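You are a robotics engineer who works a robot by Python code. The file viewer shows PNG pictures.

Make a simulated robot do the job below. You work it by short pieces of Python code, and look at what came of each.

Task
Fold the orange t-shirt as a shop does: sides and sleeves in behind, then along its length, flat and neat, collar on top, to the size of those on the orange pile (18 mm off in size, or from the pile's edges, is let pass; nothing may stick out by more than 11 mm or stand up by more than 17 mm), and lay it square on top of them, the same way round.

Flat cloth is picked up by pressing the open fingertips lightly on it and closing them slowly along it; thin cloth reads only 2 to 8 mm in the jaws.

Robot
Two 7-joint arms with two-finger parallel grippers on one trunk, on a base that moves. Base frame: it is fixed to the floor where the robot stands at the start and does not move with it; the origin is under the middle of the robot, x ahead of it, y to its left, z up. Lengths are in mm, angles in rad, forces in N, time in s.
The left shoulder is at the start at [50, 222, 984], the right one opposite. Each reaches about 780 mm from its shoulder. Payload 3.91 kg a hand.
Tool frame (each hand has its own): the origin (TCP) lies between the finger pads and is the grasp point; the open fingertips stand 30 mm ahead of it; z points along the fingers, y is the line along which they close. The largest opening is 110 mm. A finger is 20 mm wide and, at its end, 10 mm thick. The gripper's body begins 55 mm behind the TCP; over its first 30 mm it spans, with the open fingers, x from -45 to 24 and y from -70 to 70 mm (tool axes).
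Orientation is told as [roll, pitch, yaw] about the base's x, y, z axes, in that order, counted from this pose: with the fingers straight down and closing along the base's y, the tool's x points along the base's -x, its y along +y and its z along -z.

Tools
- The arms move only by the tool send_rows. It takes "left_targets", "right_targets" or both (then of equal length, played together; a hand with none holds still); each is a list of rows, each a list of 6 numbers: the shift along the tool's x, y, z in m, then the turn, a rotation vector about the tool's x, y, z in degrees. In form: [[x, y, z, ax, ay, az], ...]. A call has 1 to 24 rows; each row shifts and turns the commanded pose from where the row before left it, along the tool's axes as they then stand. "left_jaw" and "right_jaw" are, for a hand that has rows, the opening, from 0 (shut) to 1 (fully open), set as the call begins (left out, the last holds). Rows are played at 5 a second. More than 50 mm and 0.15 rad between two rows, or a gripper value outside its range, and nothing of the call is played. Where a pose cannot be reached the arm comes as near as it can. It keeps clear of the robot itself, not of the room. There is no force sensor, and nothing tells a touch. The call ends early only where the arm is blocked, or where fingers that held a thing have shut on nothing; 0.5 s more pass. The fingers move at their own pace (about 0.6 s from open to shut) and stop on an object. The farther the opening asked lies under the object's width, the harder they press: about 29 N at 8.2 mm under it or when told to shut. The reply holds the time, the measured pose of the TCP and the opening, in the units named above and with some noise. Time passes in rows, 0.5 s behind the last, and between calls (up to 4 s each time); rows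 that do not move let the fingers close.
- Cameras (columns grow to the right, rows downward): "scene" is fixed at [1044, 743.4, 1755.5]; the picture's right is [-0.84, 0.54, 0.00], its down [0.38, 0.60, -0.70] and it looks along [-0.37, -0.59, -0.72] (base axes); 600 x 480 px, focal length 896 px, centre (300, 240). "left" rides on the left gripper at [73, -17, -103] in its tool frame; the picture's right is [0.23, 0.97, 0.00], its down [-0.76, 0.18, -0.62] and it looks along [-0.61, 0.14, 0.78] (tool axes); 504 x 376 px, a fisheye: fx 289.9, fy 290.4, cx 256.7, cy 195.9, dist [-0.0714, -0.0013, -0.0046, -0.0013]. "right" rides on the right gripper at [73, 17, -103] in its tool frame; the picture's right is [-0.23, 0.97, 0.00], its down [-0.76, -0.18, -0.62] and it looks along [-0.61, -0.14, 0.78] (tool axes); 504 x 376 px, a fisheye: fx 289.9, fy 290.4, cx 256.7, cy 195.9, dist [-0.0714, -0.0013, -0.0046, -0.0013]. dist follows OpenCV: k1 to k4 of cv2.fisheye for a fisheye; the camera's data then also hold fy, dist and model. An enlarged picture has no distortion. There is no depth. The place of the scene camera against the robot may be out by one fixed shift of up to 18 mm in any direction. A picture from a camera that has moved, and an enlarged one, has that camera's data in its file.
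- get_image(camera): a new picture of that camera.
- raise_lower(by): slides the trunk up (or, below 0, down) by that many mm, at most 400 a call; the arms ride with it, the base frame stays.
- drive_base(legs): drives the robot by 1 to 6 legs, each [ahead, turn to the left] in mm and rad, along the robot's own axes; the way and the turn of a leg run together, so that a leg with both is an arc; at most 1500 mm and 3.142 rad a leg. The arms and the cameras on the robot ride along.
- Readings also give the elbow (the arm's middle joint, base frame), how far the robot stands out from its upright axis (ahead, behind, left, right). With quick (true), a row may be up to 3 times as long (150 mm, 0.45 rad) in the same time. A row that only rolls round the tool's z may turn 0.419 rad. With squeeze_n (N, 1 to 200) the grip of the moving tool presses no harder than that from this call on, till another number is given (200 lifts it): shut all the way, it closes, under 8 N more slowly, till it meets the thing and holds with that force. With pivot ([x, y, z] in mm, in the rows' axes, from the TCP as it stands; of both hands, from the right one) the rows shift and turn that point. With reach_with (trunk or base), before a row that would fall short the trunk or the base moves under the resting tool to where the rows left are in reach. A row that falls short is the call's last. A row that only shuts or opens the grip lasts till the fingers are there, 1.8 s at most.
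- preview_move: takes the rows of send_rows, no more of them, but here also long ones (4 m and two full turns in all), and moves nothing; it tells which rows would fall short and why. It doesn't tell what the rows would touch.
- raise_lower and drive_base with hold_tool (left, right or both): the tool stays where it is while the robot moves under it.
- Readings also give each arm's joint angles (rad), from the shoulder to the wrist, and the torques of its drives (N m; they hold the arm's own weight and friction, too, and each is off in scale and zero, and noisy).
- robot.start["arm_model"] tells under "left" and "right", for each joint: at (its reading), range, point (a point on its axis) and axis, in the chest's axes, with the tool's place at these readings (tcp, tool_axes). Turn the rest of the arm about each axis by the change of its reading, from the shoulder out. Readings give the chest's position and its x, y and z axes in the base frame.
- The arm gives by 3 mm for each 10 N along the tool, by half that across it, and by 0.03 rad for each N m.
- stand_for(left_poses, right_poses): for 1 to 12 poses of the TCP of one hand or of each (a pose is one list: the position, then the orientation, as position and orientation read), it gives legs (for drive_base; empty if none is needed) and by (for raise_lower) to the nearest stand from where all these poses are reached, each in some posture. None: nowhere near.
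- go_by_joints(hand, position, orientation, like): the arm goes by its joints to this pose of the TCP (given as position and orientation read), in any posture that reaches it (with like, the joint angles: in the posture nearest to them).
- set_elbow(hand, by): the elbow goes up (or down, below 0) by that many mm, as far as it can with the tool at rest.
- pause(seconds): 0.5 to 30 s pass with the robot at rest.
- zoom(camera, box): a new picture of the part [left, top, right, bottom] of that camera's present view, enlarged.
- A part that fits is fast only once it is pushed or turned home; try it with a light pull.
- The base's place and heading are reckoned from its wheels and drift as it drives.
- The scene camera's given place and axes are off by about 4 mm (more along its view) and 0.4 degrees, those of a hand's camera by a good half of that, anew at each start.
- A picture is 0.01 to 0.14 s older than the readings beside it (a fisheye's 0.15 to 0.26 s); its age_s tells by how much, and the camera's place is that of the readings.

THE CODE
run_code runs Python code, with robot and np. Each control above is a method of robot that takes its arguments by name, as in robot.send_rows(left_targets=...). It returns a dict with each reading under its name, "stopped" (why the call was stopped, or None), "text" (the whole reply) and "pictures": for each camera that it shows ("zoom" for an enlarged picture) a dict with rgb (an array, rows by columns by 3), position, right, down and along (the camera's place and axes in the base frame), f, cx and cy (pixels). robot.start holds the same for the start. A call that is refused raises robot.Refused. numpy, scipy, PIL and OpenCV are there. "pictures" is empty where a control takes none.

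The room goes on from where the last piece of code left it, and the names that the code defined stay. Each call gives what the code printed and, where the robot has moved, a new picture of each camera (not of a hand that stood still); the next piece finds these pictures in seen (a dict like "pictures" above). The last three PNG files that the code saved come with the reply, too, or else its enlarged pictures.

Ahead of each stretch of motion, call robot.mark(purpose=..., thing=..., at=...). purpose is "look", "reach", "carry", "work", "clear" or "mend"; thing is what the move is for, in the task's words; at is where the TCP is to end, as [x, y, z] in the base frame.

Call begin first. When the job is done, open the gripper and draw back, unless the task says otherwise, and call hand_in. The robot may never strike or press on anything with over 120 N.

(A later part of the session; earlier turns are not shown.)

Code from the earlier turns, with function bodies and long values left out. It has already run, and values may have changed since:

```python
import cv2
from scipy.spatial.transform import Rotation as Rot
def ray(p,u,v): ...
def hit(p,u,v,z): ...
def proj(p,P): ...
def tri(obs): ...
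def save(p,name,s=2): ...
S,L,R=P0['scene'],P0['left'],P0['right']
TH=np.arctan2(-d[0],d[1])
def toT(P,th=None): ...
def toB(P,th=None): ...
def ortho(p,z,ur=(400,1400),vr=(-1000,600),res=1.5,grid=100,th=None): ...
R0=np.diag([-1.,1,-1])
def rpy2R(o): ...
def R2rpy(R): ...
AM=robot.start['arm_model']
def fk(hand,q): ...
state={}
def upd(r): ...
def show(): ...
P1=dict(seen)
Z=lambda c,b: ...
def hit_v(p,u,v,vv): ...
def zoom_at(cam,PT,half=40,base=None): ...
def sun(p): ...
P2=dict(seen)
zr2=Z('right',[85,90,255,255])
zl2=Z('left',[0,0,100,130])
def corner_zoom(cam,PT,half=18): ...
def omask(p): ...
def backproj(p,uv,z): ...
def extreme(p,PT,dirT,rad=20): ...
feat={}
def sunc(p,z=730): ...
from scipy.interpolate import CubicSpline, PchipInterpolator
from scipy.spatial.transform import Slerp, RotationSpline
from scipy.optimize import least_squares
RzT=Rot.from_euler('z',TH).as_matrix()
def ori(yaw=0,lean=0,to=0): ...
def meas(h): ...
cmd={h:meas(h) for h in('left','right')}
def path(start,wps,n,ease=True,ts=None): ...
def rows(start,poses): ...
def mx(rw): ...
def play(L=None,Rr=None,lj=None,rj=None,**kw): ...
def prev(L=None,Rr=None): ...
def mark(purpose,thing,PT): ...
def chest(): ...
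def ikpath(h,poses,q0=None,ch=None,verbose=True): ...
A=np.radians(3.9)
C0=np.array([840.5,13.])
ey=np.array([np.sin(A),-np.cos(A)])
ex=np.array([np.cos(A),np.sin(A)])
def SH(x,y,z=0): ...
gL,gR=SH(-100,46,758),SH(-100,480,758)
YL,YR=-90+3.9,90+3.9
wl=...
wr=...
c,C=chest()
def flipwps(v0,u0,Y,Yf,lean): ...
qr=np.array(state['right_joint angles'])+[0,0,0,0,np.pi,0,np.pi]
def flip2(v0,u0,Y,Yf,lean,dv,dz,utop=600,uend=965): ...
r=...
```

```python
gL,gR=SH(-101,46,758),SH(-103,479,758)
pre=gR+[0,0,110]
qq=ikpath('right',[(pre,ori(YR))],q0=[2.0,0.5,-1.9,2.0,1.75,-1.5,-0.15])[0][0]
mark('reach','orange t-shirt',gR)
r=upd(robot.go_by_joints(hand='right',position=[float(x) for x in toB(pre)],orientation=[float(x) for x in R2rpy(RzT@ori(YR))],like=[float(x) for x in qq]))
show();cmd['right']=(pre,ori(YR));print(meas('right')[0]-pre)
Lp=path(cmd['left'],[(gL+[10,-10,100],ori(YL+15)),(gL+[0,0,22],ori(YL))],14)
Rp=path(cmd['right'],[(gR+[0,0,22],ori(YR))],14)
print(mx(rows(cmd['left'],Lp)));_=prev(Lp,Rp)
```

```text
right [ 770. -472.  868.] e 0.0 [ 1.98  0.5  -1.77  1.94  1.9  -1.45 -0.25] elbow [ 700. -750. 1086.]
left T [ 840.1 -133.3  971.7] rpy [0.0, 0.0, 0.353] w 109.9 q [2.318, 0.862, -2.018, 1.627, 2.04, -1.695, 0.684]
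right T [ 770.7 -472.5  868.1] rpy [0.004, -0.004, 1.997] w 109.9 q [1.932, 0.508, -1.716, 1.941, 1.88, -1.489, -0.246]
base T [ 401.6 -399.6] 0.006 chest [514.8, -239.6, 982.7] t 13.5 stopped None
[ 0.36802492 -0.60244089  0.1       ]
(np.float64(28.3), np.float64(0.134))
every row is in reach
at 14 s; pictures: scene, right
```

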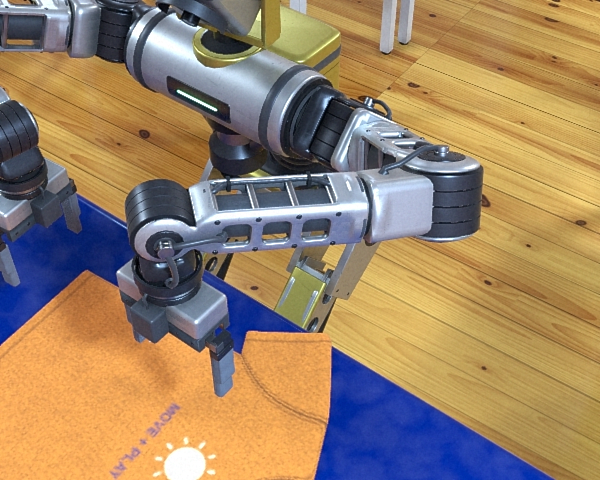

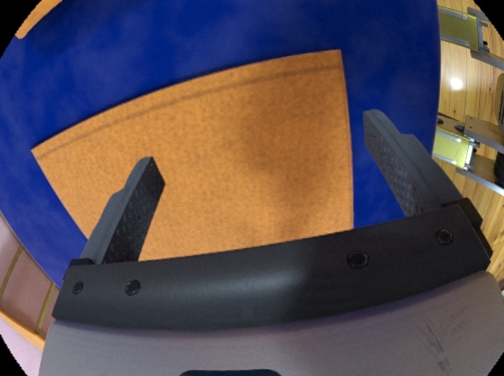

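```python
P3=dict(seen)
for name,PT,dr in [('hem far',[1051,-470,730],[1,-1]),('hem near',[691,-495,730],[-1,-1])]:
    p=zoom_at('right',PT,25,P3['right']);o=(p,*extreme(p,PT,dr));feat[name].append(o);X,e=tri(feat[name]);print(name,np.round(toT(X),1),e,backproj(p,o[1:],730))
mark('reach','orange t-shirt',gL)
r=play(Lp,Rp,lj=46,rj=46)
```

```text
hem far [1054.1 -471.6  730.4] [array([-1.1,  4.3]), array([-10.6,   7.5]), array([25.6,  7.2])] [[1059.4073605  -474.30658078  730.        ]]
hem near [ 691.6 -497.6  723.3] [array([ 1.9, -0.5]), array([-16.8,  11.8]), array([ 3.7, 23.8])] [[ 694.0290059  -501.48765031  730.        ]]
left T [743.9 -39.7 780.1] err [1.  0.1 0.1] ang 0.3 w 45.9 tq [6.46, -3.16, 5.6, 0.56, 0.0, 0.05, 0.11]
right T [ 770.9 -471.5  779.5] err [ 0.6  0.4 -0.5] ang 0.25 w 46.2 tq [10.69, -0.6, 7.31, -0.99, -0.03, 0.03, -0.01]
at 17 s; pictures: scene, right, left, 047_zoom.png, 048_zoom.png
```

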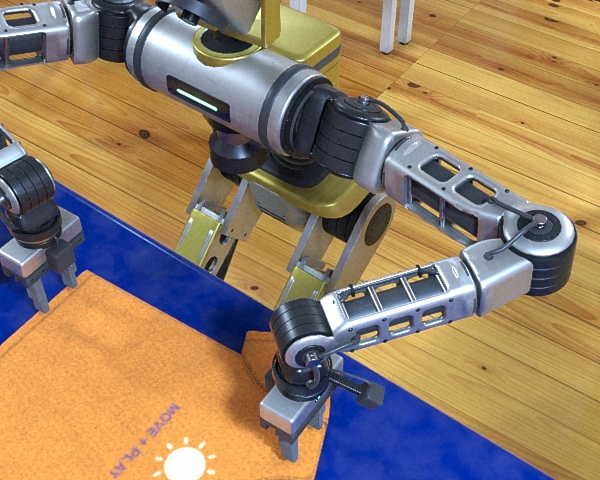

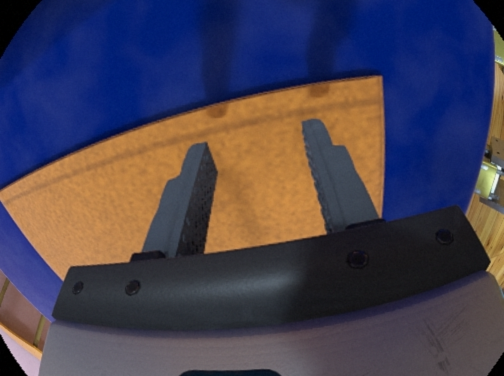

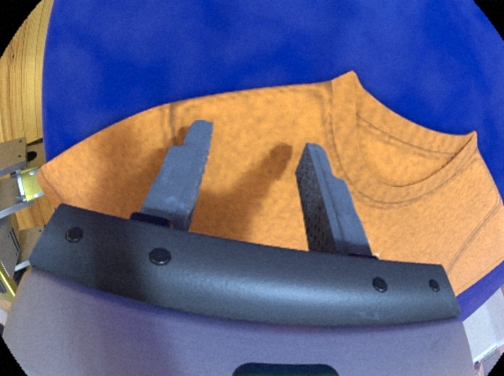

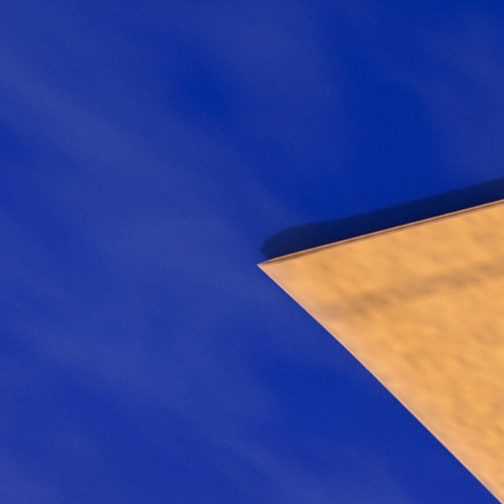

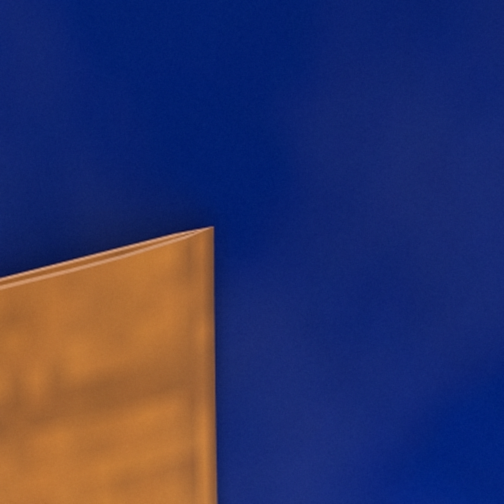

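```python
P4=dict(seen)
obs=[]  # (cam, pic, name, u, v, stand)
for nm in('hem far','hem near'):
    for cam,o in zip(('left','right','right'),feat[nm]): obs.append((cam,o[0],nm,o[1],o[2],1))
for cam,o in zip(('left','right'),feat['sun']): obs.append((cam,o[0],'sun',o[1],o[2],1))
for nm,a,b in [('pcL',(874,833),(262,974)),('pcR',(622,883),(53,941))]:
    obs+= [('right',zr2,nm,a[0]/2-.25,a[1]/2-.25,1),('left',zl2,nm,b[0]/2-.25,b[1]/2-.25,1)]
pts={'hem far':([1053,-471,730],[1,-1]),'hem near':([691,-497,730],[-1,-1]),'col n':([782,10,730],[0,1]),'col f':([897,18,730],[0,1]),'slv n':([634,-220,730],[-.2,-1])}
def addobs(cam,base,nm,zoom=True,stand=1):
    PT,dr=pts[nm];p=zoom_at(cam,PT,25,base) if zoom else base
    try:o=extreme(p,PT,dr,14)
    except Exception as e: print('no',cam,nm);return
    obs.append((cam,p,nm,*o,stand));print(cam,nm,np.round(backproj(p,o,730)[0],1))
addobs('right',P4['right'],'hem near');addobs('right',P4['right'],'hem far')
addobs('left',P4['left'],'col n');addobs('left',P4['left'],'col f')
for nm in('col n','col f'): addobs('left',P2['left'],nm,False)
addobs('scene',P4['scene'],'hem near');addobs('scene',P4['scene'],'slv n');addobs('right',P2['right'],'hem near',False)
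p=zoom_at('scene',[848,-145,730],40,P4['scene']);
for nm in('col n','col f','hem near'): addobs('left',P1['left'],nm,False,0)
for nm in('hem near','slv n'): addobs('right',P1['right'],nm,False,0)
for cam,sel in(('left',P1['left']),('right',P1['right'])):
    uv=proj(sel,toB([848,-145,730]))[0];m=np.zeros(sel['rgb'].shape[:2],np.uint8);cv2.circle(m,(int(uv[0]),int(uv[1])),32,1,-1)
    q=dict(sel);q['rgb']=sel['rgb']*m[...,None];obs.append((cam,sel,'sun',*sunc(q),0))
def corr(p,x):
    M=np.array([p['right'],p['down'],p['along']]).T;M2=M@Rot.from_rotvec(x[3:6]).as_matrix()
    q=dict(p);q['position']=np.array(p['position'])+M@x[:3];q['right'],q['down'],q['along']=M2.T;return q
def BA():
    names=sorted({o[2] for o in obs});X0=[]
    for n in names:
        o=[k for k in obs if k[2]==n][0];X0.append(toB(backproj(o[1],o[3:5],756 if n[:2]=='pc' else 730)[0]))
    ci={'left':0,'right':6,'scene':12}
    def f(x):
        res=[];X=x[22:].reshape(-1,3)
        for cam,p,n,u,v,st in obs:
            q=corr(p,x[ci[cam]:ci[cam]+6]);Y=X[names.index(n)]
            if st==0:Y=Y+[x[18]-x[20]*Y[1],x[19]+x[20]*Y[0],0]
            dist=np.linalg.norm(Y-q['position']);sig=np.hypot(.7,dist/p['f']*.5)
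            res+=list((proj(q,Y)[0]-[u,v])*dist/p['f']/sig)
        res+=list(x[:12]/np.tile([1.5]*3+[.003]*3,2))+list(x[12:18]/([9]*3+[.005]*3))+list(x[18:21]/[3,3,.005])
        res+=[(X[i,2]-x[21]-(1 if n=='sun' else 0))/.7 for i,n in enumerate(names) if n[:2]!='pc']
        return np.array(res)
    s=least_squares(f,np.r_[np.zeros(21),730,np.ravel(X0)],x_scale='jac',loss='soft_l1');x=s.x
    cov=np.linalg.inv(s.jac.T@s.jac)
    print('rms',np.sqrt(np.mean(s.fun**2)),'z',x[21],'+-',cov[21,21]**.5);print(np.round(x[:21],4))
    for n,Y in zip(names,x[22:].reshape(-1,3)):print(n,np.round(toT(Y),1))
    print(np.round(s.fun[:2*len(obs)],1))
    return {c:x[i:i+6] for c,i in ci.items()}
CAL=BA()
```

```text
right hem near [ 694.  -500.9  730. ]
right hem far [1057.1 -467.1  730. ]
left col n [783.  16. 730.]
left col f [897.7  23.1 730. ]
left col n [783.2   8.2 730. ]
left col f [897.4  15.  730. ]
scene hem near [ 692.7 -493.8  730. ]
scene slv n [ 636.1 -219.   730. ]
right hem near [ 691.8 -494.5  730. ]
left col n [784.2   5.  730. ]
left col f [898.5  12.  730. ]
left hem near [ 693.5 -492.4  730. ]
right hem near [ 691.3 -496.1  730. ]
right slv n [ 634.8 -218.5  730. ]
rms 2.145503631374816 z 727.3237856375165 +- 1.9707229378091191
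[ 5.2330e-01  4.1412e+00  6.3690e-01 -3.0000e-04 -0.0000e+00  8.0000e-04
 -2.6341e+00  6.6860e-01  2.1915e+00 -5.4000e-03 -1.5000e-03  8.4000e-03
  8.0540e-01  2.3931e+00 -9.6818e+00 -5.0000e-04 -1.1000e-03  7.0000e-04
  2.8145e+00 -2.7900e-01 -2.2000e-03]
col f [904.2  19.4 727.5]
col n [786.8  11.9 727.2]
hem far [1058.7 -472.8  728.3]
hem near [ 695.4 -496.9  725.7]
pcL [1009.3 -648.9  753.6]
pcR [1015.  -757.2  751.2]
slv n [ 639.5 -217.9  727.6]
sun [ 854.8 -144.6  728.1]
[  0.6  -0.    0.3  -0.6   7.4   0.7   0.   -0.3   0.    2.9   0.2   1.
  -1.1  -0.1   0.2  -0.2  -0.   -0.2  -0.    0.1  -0.   -0.1  -0.    0.1
  -0.2   0.2 -12.2 -11.1   0.3   0.3  -0.7  -0.3   0.1  -0.1   0.1   1.4
  -0.2  -0.2   0.3   0.2  -0.3  -0.5   0.5  -0.4   0.2   0.9  -1.3  -0.6
  -0.4  -0.1  -0.8   0.1   0.7   0.5   0.1   0.1]
at 17 s; pictures: 055_zoom.png, 056_zoom.png, 057_zoom.png
```

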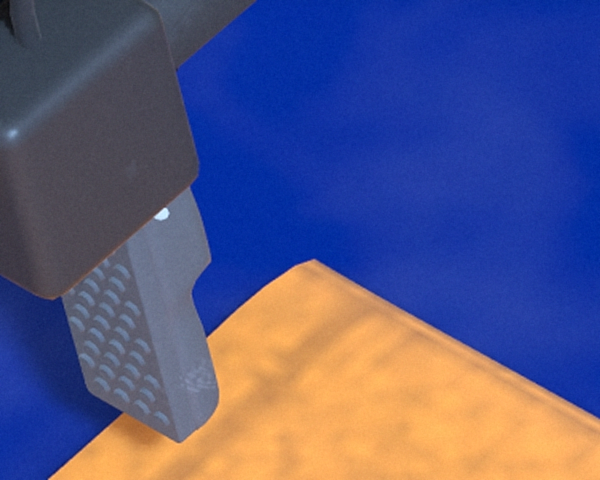

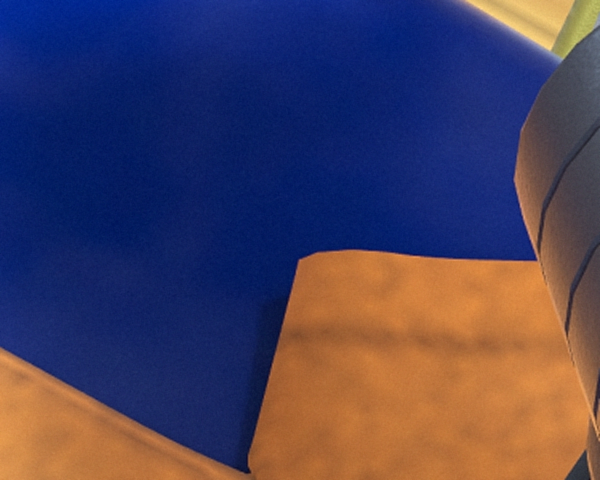

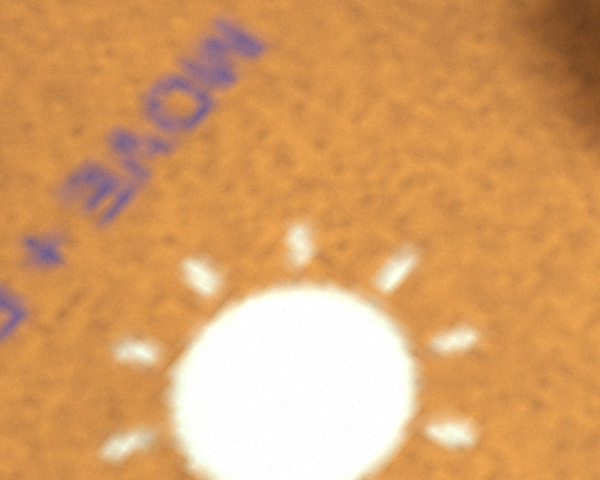

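```python
del obs[13]
CAL=BA()
def cal(cam,p): return corr(p,CAL[cam])
a=ortho(cal('left',P4['left']),727,ur=(600,950),vr=(-120,60),res=.5,grid=20);b=ortho(cal('right',P4['right']),727,ur=(600,950),vr=(-560,-380),res=.5,grid=20)
save(np.hstack([a,b]),'b.png',1)
for cam in('left','right'):
    p=cal(cam,P4[cam]);m=meas(cam);w=state[cam+'_width']/2
    tips=[toB(m[0]+m[1]@np.array([x,y,30.])) for y in(-w,w) for x in(-10,10)]
    z=cal(cam,Z(cam,[170,70,370,220]));im=cv2.resize(z['rgb'],None,fx=2,fy=2)
    for uv in proj(z,tips): cv2.circle(im,(int(uv[0]*2),int(uv[1]*2)),4,(255,0,0),-1)
    save(im,cam+'.png',1)
```

```text
rms 0.7730927076536868 z 727.548316190595 +- 2.2002451767621696
[ 2.7570e-01  4.3260e+00  6.7270e-01  2.0000e-04  4.0000e-04  9.0000e-04
 -1.7948e+00  1.4792e+00  4.5756e+00 -3.8000e-03  0.0000e+00  6.8000e-03
  1.1870e-01  2.7176e+00 -7.1497e+00 -5.0000e-04 -9.0000e-04  1.6000e-03
  2.6653e+00 -1.8320e-01 -2.3000e-03]
col f [904.   19.3 727.7]
col n [786.7  11.8 727.4]
hem far [1058.1 -472.1  729. ]
hem near [ 695.7 -495.9  726.8]
pcL [1008.1 -646.3  755. ]
pcR [1013.5 -753.2  753.1]
slv n [ 639.9 -218.1  727.8]
sun [ 854.8 -144.9  728.1]
[ 0.6 -0.  -0.4  0.2  0.1 -0.4 -0.  -0.2  0.3  0.8 -0.4  0.6 -1.4 -0.1
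  0.4 -0.2  0.   0.   0.  -0.   0.   0.1  0.  -0.1 -0.  -0.   0.4  0.4
 -0.6 -0.2  0.1 -0.2  0.2  1.3 -0.2 -0.2  0.2  0.3 -0.1 -1.4  0.5 -0.5
  0.3  0.8 -1.3 -0.3 -0.3 -0.2 -0.6 -0.1  0.5  0.4  0.   0.5]
at 17 s; pictures: b.png, left.png, right.png
```

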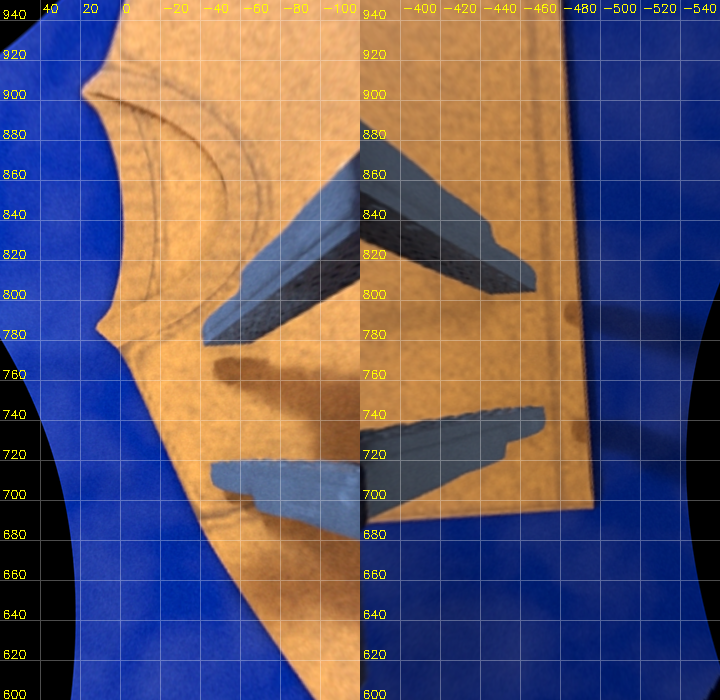

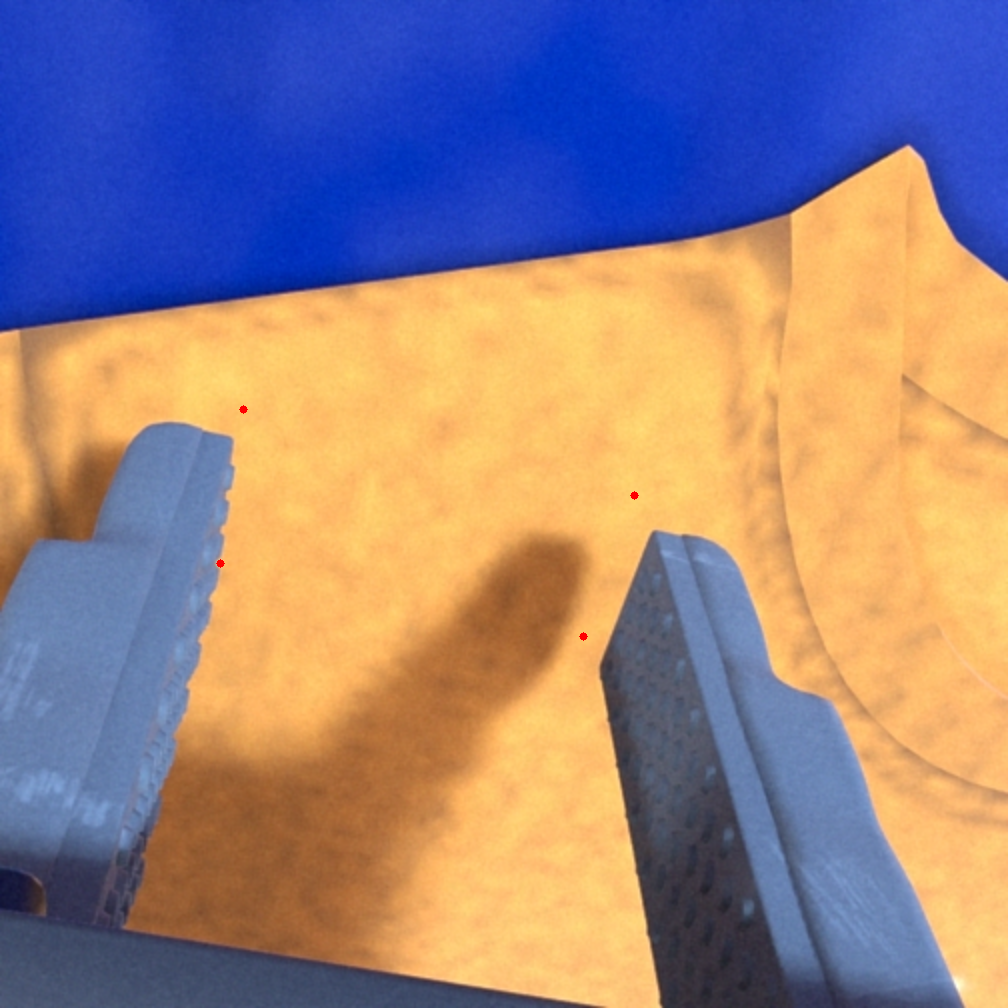

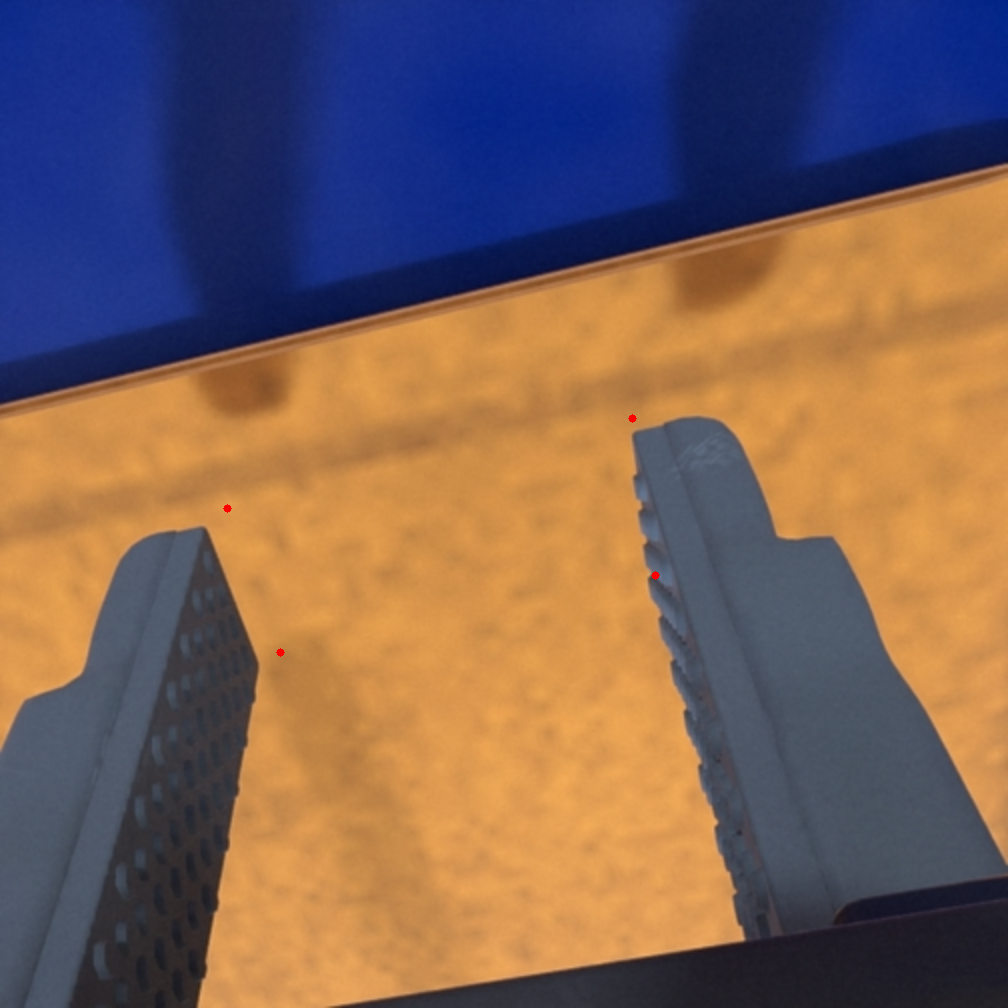

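```python
fobs=[]
for cam,l in(('left',[((10,-1),(232,437)),((10,1),(654,532)),((-10,1),(601,667))]),('right',[((10,-1),(205,527)),((-10,-1),(258,667)),((10,1),(633,433))])):
    z=Z(cam,[170,70,370,220]);m=meas(cam)
    # camera in tool frame, nominal
    for (x,sy),uv in l: fobs.append((cam,z,m,x,sy,state[cam+'_width']/2,np.array(uv)/2-.25))
def BA(verbose=True):
    names=sorted({o[2] for o in obs});X0=[]
    for n in names:
        o=[k for k in obs if k[2]==n][0];X0.append(toB(backproj(o[1],o[3:5],756 if n[:2]=='pc' else 730)[0]))
    ci={'left':0,'right':6,'scene':12}
    def f(x):
        res=[];X=x[25:].reshape(-1,3)
        for cam,p,n,u,v,st in obs:
            q=corr(p,x[ci[cam]:ci[cam]+6]);Y=X[names.index(n)]
            if st==0:Y=Y+[x[18]-x[20]*Y[1],x[19]+x[20]*Y[0],0]
            dist=np.linalg.norm(Y-q['position']);sig=np.sqrt(.7**2+(dist/p['f']*.5)**2+(dist*.002)**2)
            res+=list((proj(q,Y)[0]-[u,v])*dist/p['f']/sig)
        for cam,z,m,xx,sy,w,uv in fobs:
            q=corr(z,x[ci[cam]:ci[cam]+6]);Y=toB(m[0]+m[1]@np.array([np.sign(xx)*(10+x[22]),sy*(w+x[23]),30+x[24]]))
            res+=list((proj(q,Y)[0]-uv)*150/z['f']/.4)
        res+=list(x[:12]/np.tile([1.5]*3+[.003]*3,2))+list(x[12:18]/([9]*3+[.005]*3))+list(x[18:21]/[3,3,.005])+list(x[22:25]/[1,1.5,1])
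        res+=[(X[i,2]-x[21]-(1 if n=='sun' else 0))/1. for i,n in enumerate(names) if n[:2]!='pc']
        return np.array(res)
    s=least_squares(f,np.r_[np.zeros(21),730,0,0,0,np.ravel(X0)],x_scale='jac',loss='soft_l1');x=s.x
    cov=np.linalg.inv(s.jac.T@s.jac);np.set_printoptions(suppress=True,linewidth=160)
    print('rms',np.sqrt(np.mean(s.fun**2)),'z',x[21],'+-',cov[21,21]**.5);print(np.round(x[:25],4))
    for n,Y in zip(names,x[25:].reshape(-1,3)):print(n,np.round(toT(Y),1))
    print(np.round(s.fun[:2*len(obs)+12],1))
    return {c:x[i:i+6] for c,i in ci.items()}
CAL=BA()
```

```text
rms 0.8011395660137866 z 723.7723916020057 +- 1.6519185065074624
[ -0.2342   0.9119   2.8984  -0.0008   0.0009   0.0009  -0.37     0.2984   7.5413  -0.0007  -0.0014   0.0043  -0.1016   3.8604  -2.1603  -0.0013  -0.0004
   0.0003   2.7334  -0.2781  -0.0028 723.7724  -0.3576   1.1372  -0.9695]
col f [903.8  20.1 723.6]
col n [786.   12.5 723.2]
hem far [1057.  -471.7  726.1]
hem near [ 695.2 -495.5  723.6]
pcL [1006.5 -644.8  752.5]
pcR [1012.  -751.3  750.5]
slv n [ 639.4 -216.9  724. ]
sun [ 853.8 -145.   724.4]
[ 0.6  0.3 -0.4  0.6  0.5 -0.8  0.  -0.3  0.   0.1 -0.6  0.9 -0.5 -0.2  0.2 -0.1 -0.  -0.1 -0.   0.1 -0.  -0.2 -0.   0.1 -0.6 -0.1  0.1  0.7 -0.6  0.1  0.8
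  0.2  0.8  1.5 -0.2 -0.3  0.2  0.4 -0.2 -1.4  0.8 -0.3  0.5  0.8 -1.1 -0.2 -0.8 -0.3 -0.3 -0.   0.4  0.1 -0.1  0.7  0.4  0.5 -0.6 -1.  -0.4 -0.6 -0.3  0.1
  0.   0.3  1.9 -0.3]
at 17 s; pictures: 060_zoom.png, 061_zoom.png
```

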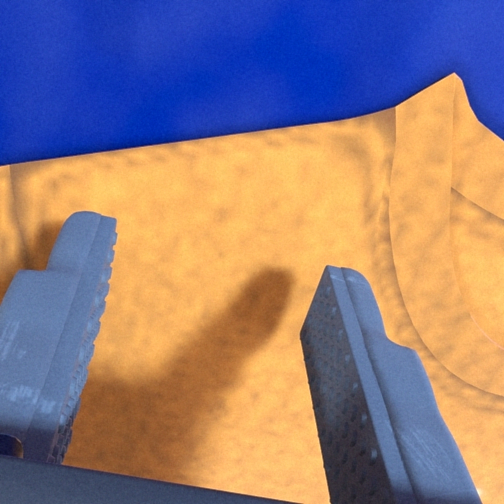

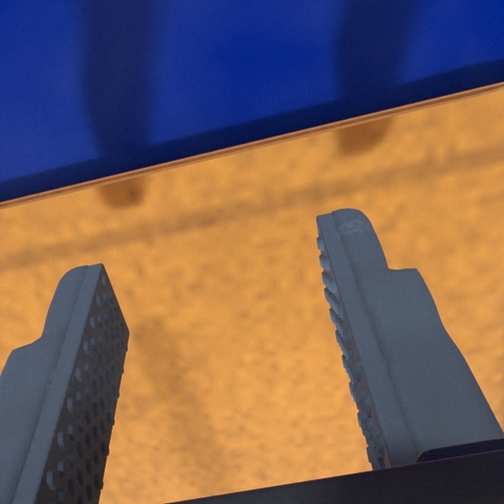

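```python
A=np.radians(3.6);C0=np.array([844.9,16.3]);ey=np.array([np.sin(A),-np.cos(A)]);ex=np.array([np.cos(A),np.sin(A)])
gL,gR=SH(-100,49,755),SH(-100,484,755);print(gL,gR)
def lin(h,p,n,Rm=None): return path(cmd[h],[(np.array(p,float),cmd[h][1] if Rm is None else Rm)],n)
r=play(lin('left',gL,4),lin('right',gR,4))
```

```text
[748.17406261 -38.88236165 755.        ] [ 775.48793861 -473.02398851  755.        ]
left T [749.1 -38.6 755.2] err [1.  0.3 0.2] ang 0.17 w 45.9 tq [6.95, -2.33, 5.89, 0.72, 0.0, -0.04, -0.04]
right T [ 776.  -472.9  755.2] err [0.5 0.2 0.2] ang 0.32 w 46.2 tq [9.92, -0.31, 7.15, -0.47, -0.24, 0.05, 0.01]
at 18 s; pictures: scene, right, left
```

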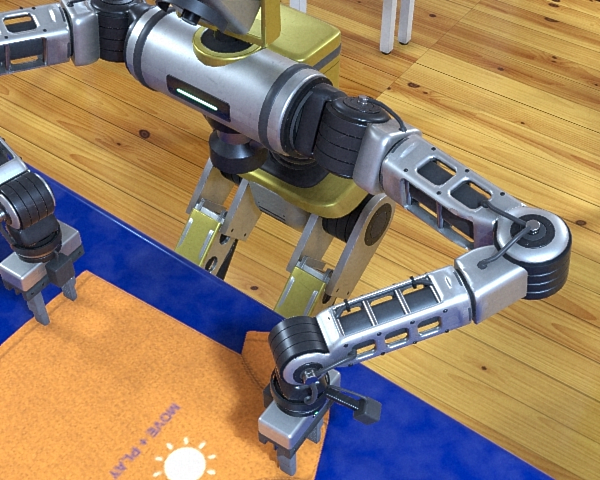

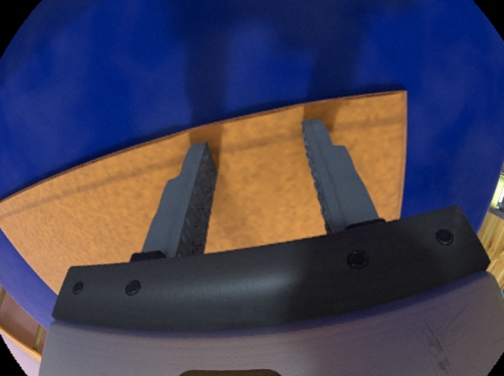

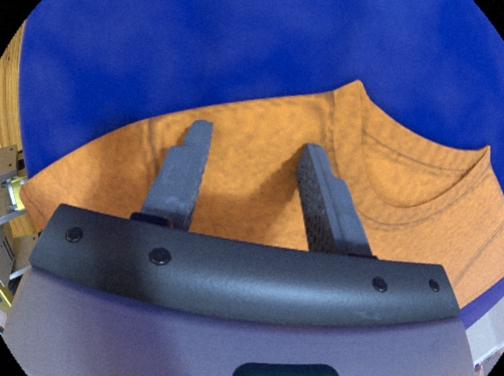

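```python
def press(hs,step=2.,maxn=4,thr=0.9):
    todo=list(hs)
    for i in range(maxn):
        a={h:[(cmd[h][0]-[0,0,step],cmd[h][1])] for h in todo}
        play(a.get('left'),a.get('right'))
        todo=[h for h in todo if meas(h)[0][2]-cmd[h][0][2]<thr]
        if not todo:break
press(['left','right'],2.5,3)
save(Z('left',[170,70,370,220]),'a.png',2);save(Z('right',[170,70,370,220]),'b.png',2)
```

```text
left T [749.1 -38.8 754.4] err [0.9 0.1 1.9] ang 0.12 w 45.9 tq [5.8, -3.37, 4.86, 0.59, -0.09, 0.04, 0.04]
right T [ 775.9 -472.9  754.8] err [0.4 0.1 2.3] ang 0.3 w 46.2 tq [8.19, -1.02, 5.3, -1.15, -0.34, 0.18, -0.02]
at 18 s; pictures: scene, a.png, b.png
```

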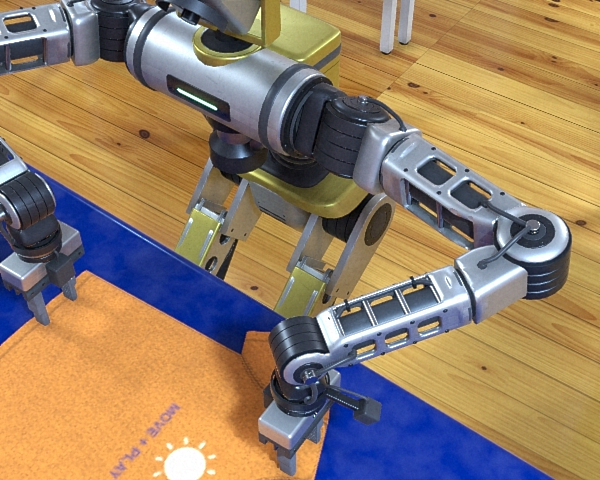

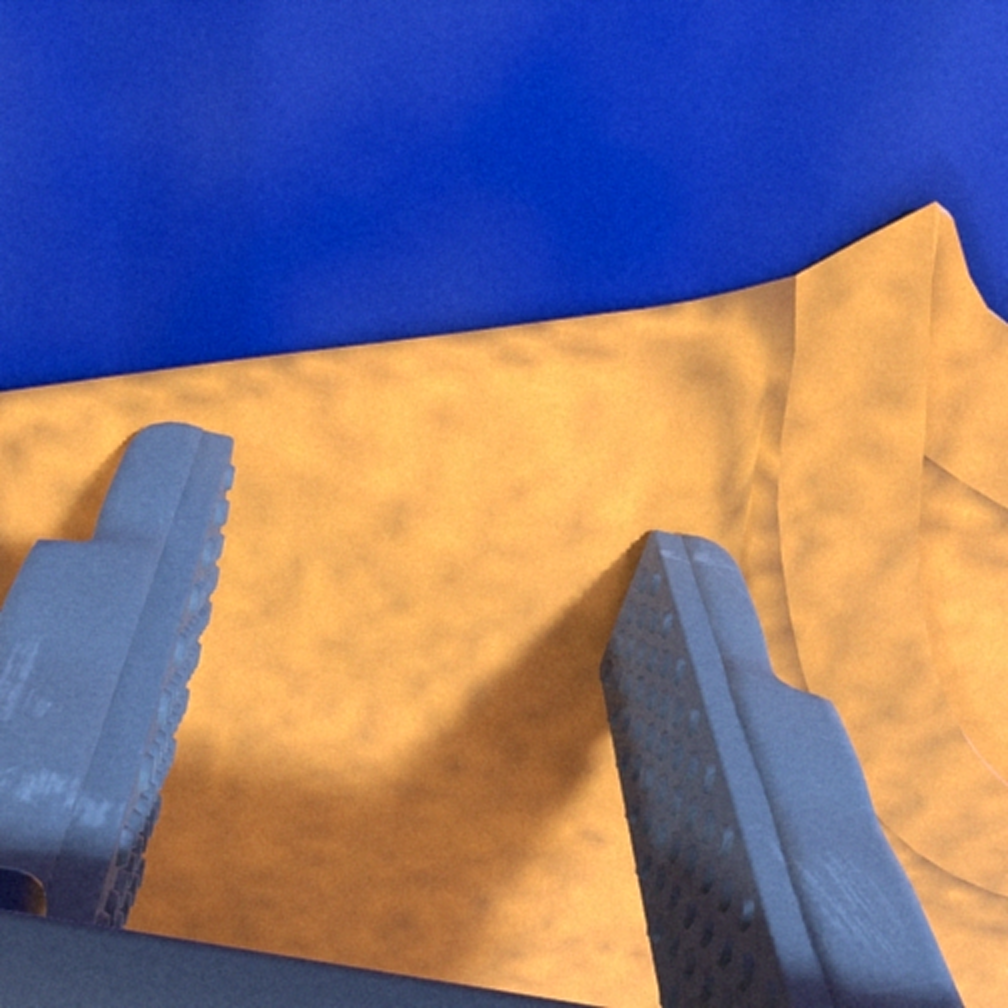

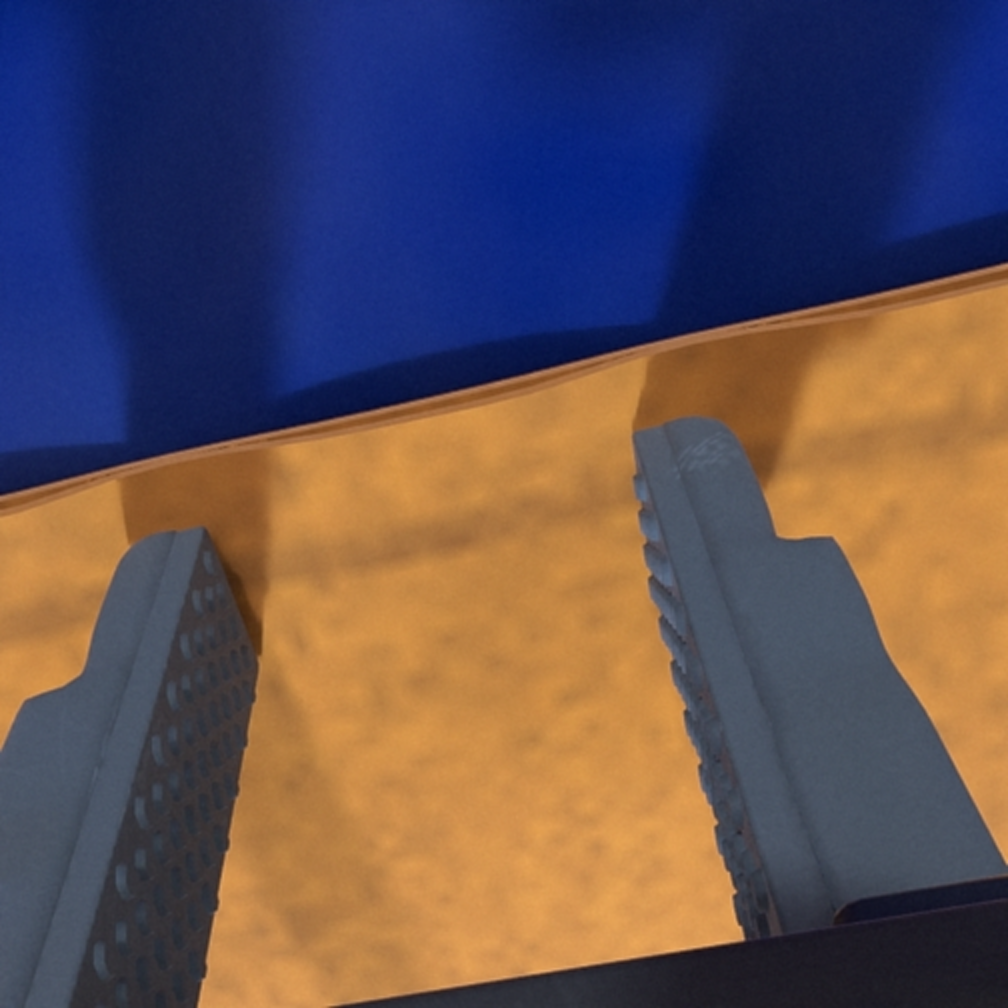

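```python
ZT=724.5
def hold(h,n): return [cmd[h]]*n
mark('work','orange t-shirt',gL)
r=play(hold('left',6),hold('right',6),lj=0,rj=0,squeeze_n=7)
save(Z('left',[170,70,370,220]),'a.png',2);save(Z('right',[170,70,370,220]),'b.png',2)
```

```text
left T [749.3 -38.7 754.4] err [1.2 0.2 1.9] ang 0.18 w 5.0 tq [5.74, -2.74, 4.61, 0.5, 0.02, 0.02, 0.02]
right T [ 776.1 -472.5  754.9] err [0.6 0.5 2.4] ang 0.26 w 4.3 tq [9.26, 0.02, 5.65, -0.91, -0.28, -0.3, -0.05]
at 23 s; pictures: scene, right, left, a.png, b.png
```

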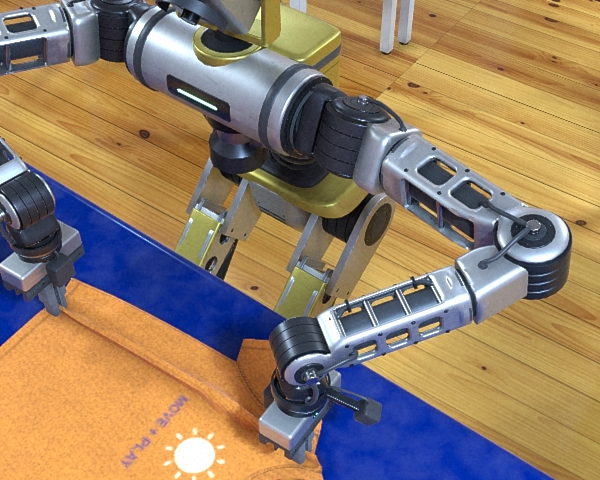

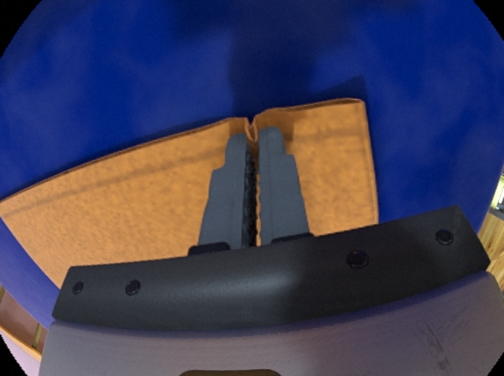

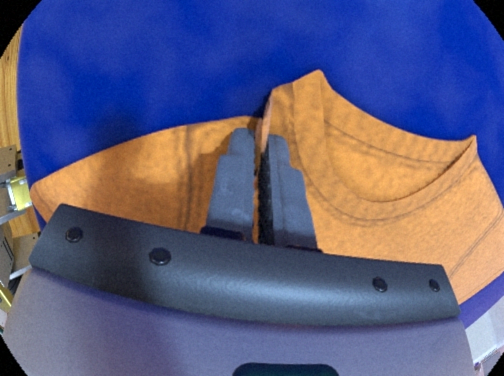

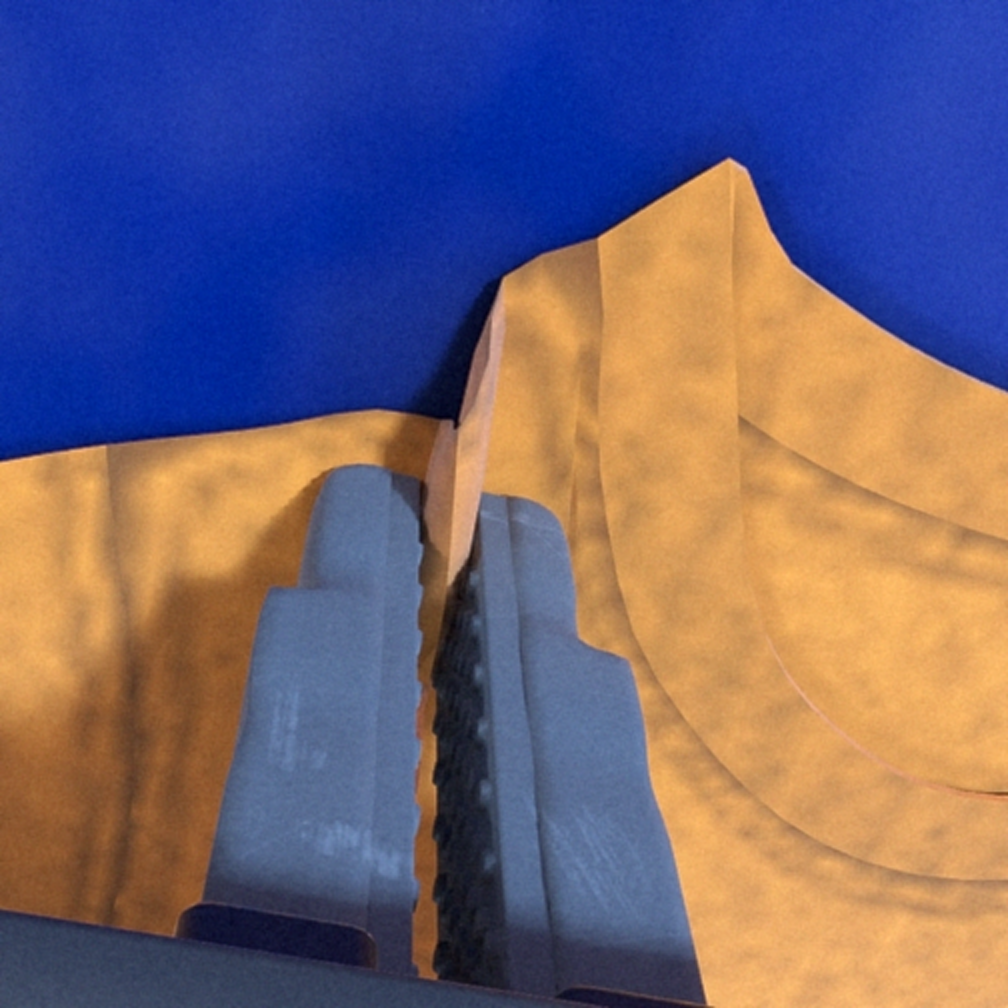

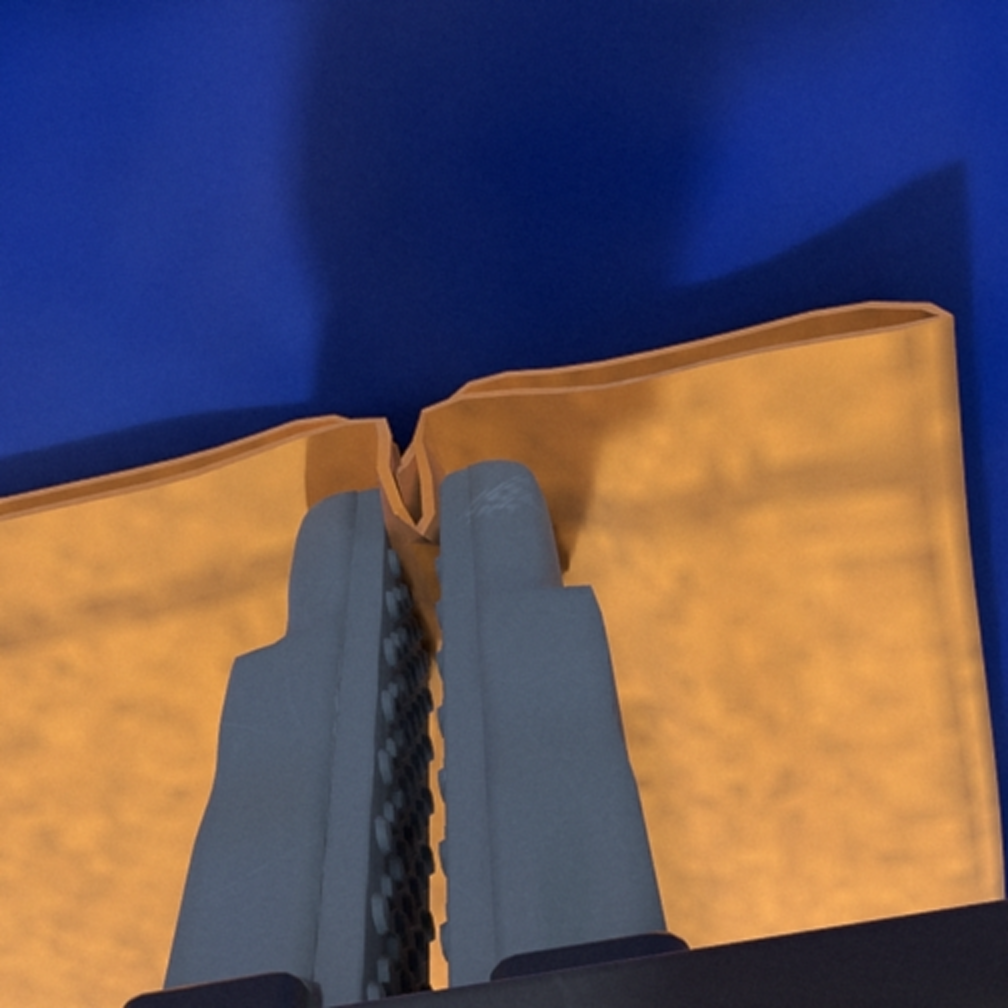

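```python
def pair(uc,vc,z,ang,sep,lean=0,yl=-90,yr=90):
    a=np.radians(ang);d=np.array([-np.sin(a),np.cos(a),0])*sep/2;c=np.array([uc,vc,z],float)
    return (c+d,ori(yl+ang,lean,ang)),(c-d,ori(yr+ang,lean,ang))
SEP=np.linalg.norm((gL-gR)[:2]);VC=(gL[1]+gR[1])/2;print(SEP,VC)
mark('work','orange t-shirt',[960,-38,760])
a=pair(760,VC,800,3.4,SEP);b=pair(750,VC,870,2.5,SEP+1)
Lp=hold('left',2)+path(cmd['left'],[a[0],b[0]],8);Rp=hold('right',2)+path(cmd['right'],[a[1],b[1]],8)
r=play(Lp,Rp,lj=0,rj=0,squeeze_n=25)
save(Z('right',[120,20,420,260]),'b.png',2)
```

```text
435.0 -255.95317507906572
left T [741.  -38.1 870.6] err [0.5 0.1 0.6] ang 0.27 w 4.0 tq [7.1, -4.24, 5.62, -1.16, 0.07, -0.15, 0.08]
right T [ 760.2 -473.   869.9] err [ 0.7  0.8 -0.1] ang 0.25 w 3.3 tq [10.12, -0.48, 7.32, -2.12, -0.01, -0.21, 0.04]
at 25 s; pictures: scene, right, left, b.png
```

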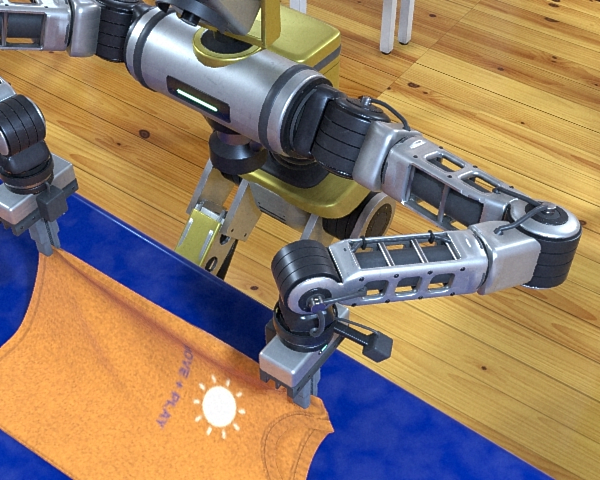

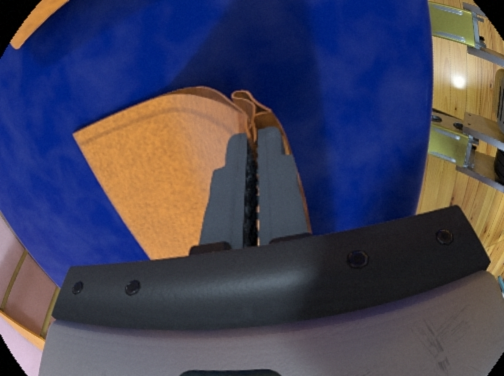

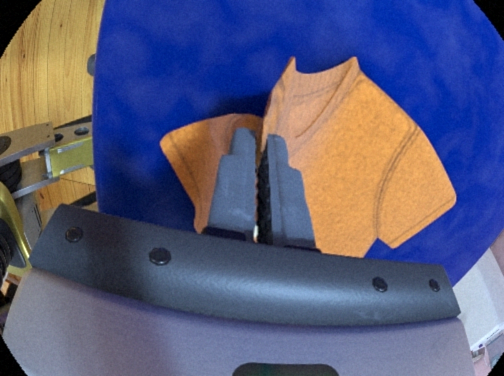

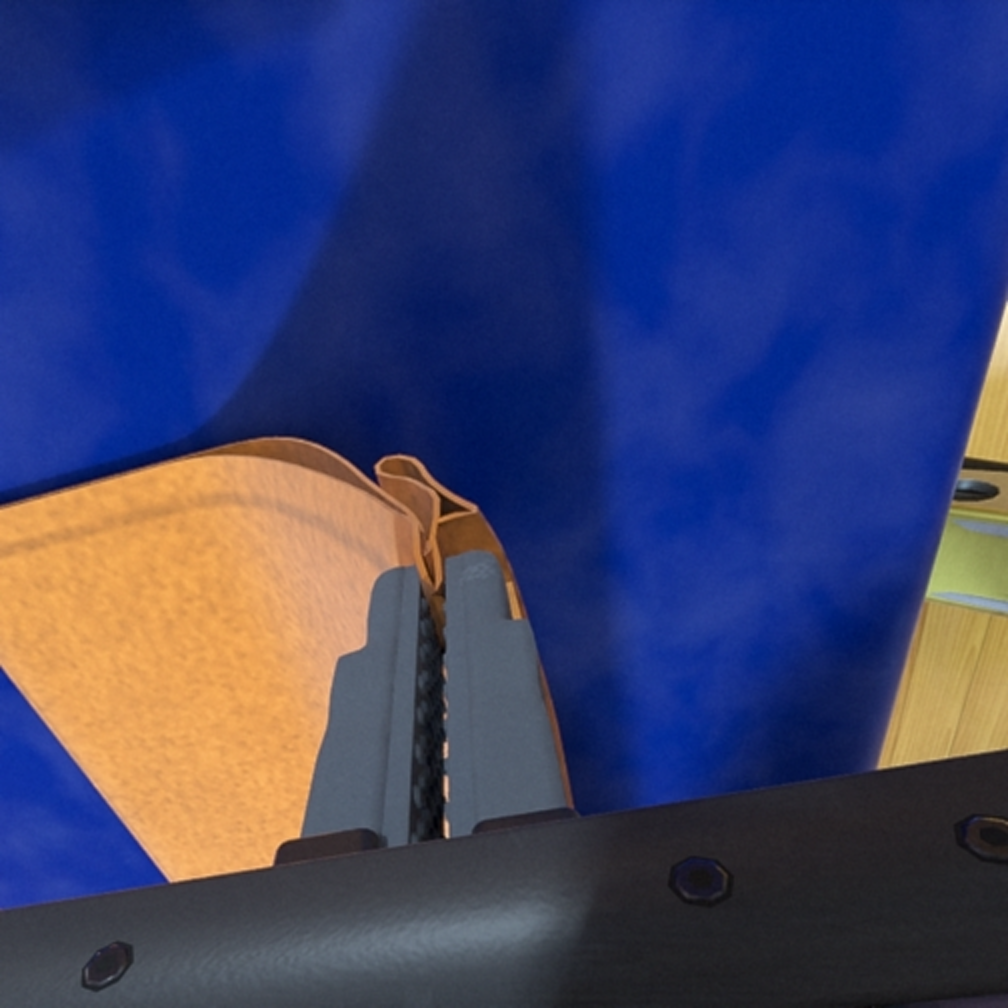

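```python
def trunk(by,**kw):
    r=upd(robot.raise_lower(by=by,**kw))
    for h in cmd:
        if not kw: cmd[h]=(cmd[h][0]+[0,0,by],cmd[h][1])
        print(h,np.round(meas(h)[0],1),np.round(meas(h)[0]-cmd[h][0],1),state[h+'_width'])
    if r['stopped']:print(r['text'])
trunk(170)
a=pair(690,VC,1105,1,SEP+5,5);b=pair(603,VC,1140,0,SEP+7,12)
Lp=path(cmd['left'],[a[0],b[0]],12);Rp=path(cmd['right'],[a[1],b[1]],12)
ends=[pair(603+(965-603)*s,VC,1140+(762-1140)*s,0,SEP+7,12*(1-s)) for s in np.linspace(0,1,9)[1:]]
r=prev(Lp+[e[0] for e in ends],Rp+[e[1] for e in ends])
if 'every row' in r['text']: r=play(Lp,Rp)
```

```text
left [ 740.9  -38.1 1039.5] [ 0.4  0.  -0.5] 4.0
right [ 760.  -473.  1039.4] [ 0.5  0.7 -0.6] 3.3
every row is in reach
left T [ 603.3  -34.9 1139.5] err [ 0.3  0.  -0.5] ang 0.3 w 4.0 tq [1.36, -2.29, 3.39, -2.55, -0.26, -0.07, 0.12]
right T [ 604.4 -476.9 1138.9] err [ 1.4  0.1 -1.1] ang 0.2 w 3.3 tq [5.43, 0.72, 4.33, -4.33, -0.14, -0.59, -0.05]
at 31 s; pictures: scene, right, left
```

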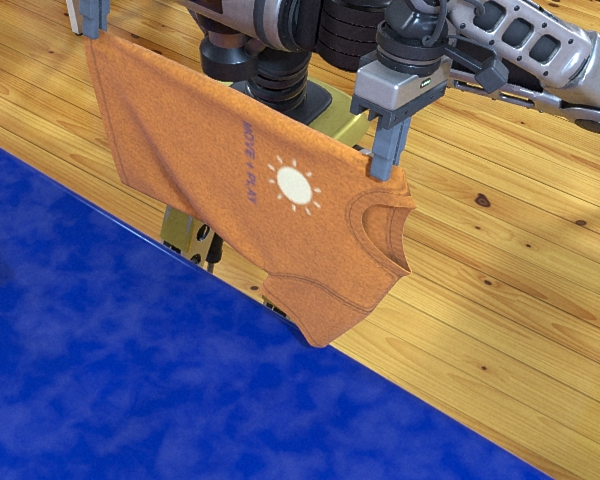

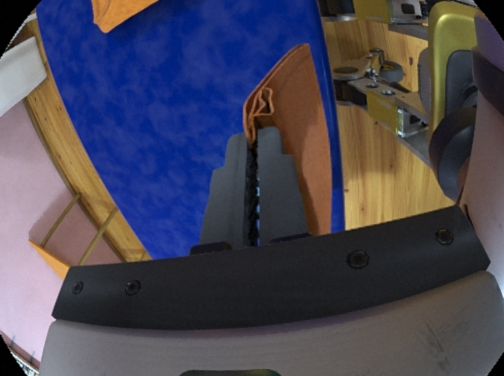

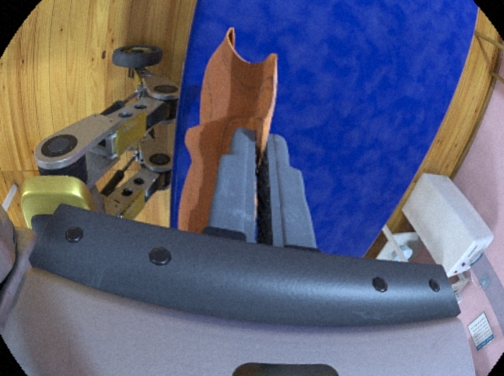

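```python
P5=dict(seen)
zs=Z('scene',[230,230,390,370]);save(zs,'a.png',1.6)
zl=Z('left',[150,10,320,240]);save(zl,'b.png',2)
zr=Z('right',[220,20,360,240]);save(zr,'c.png',2)
o=toT(cal('scene',S)['position']);d=toT(ray(cal('scene',S),320,347))
for u in(560,580,600,620): print(np.round(o+d*(u-o[0])/d[0]))
print(toT(tri([(cal('scene',S),121,183),(cal('right',P5['right']),307,43)])[0]))
```

```text
[ 560. -143.  666.]
[ 580. -129.  698.]
[ 600. -115.  730.]
[ 620. -101.  762.]
[ 600.49017769 -485.30129023  844.11259805]
at 33 s; pictures: a.png, b.png, c.png
```

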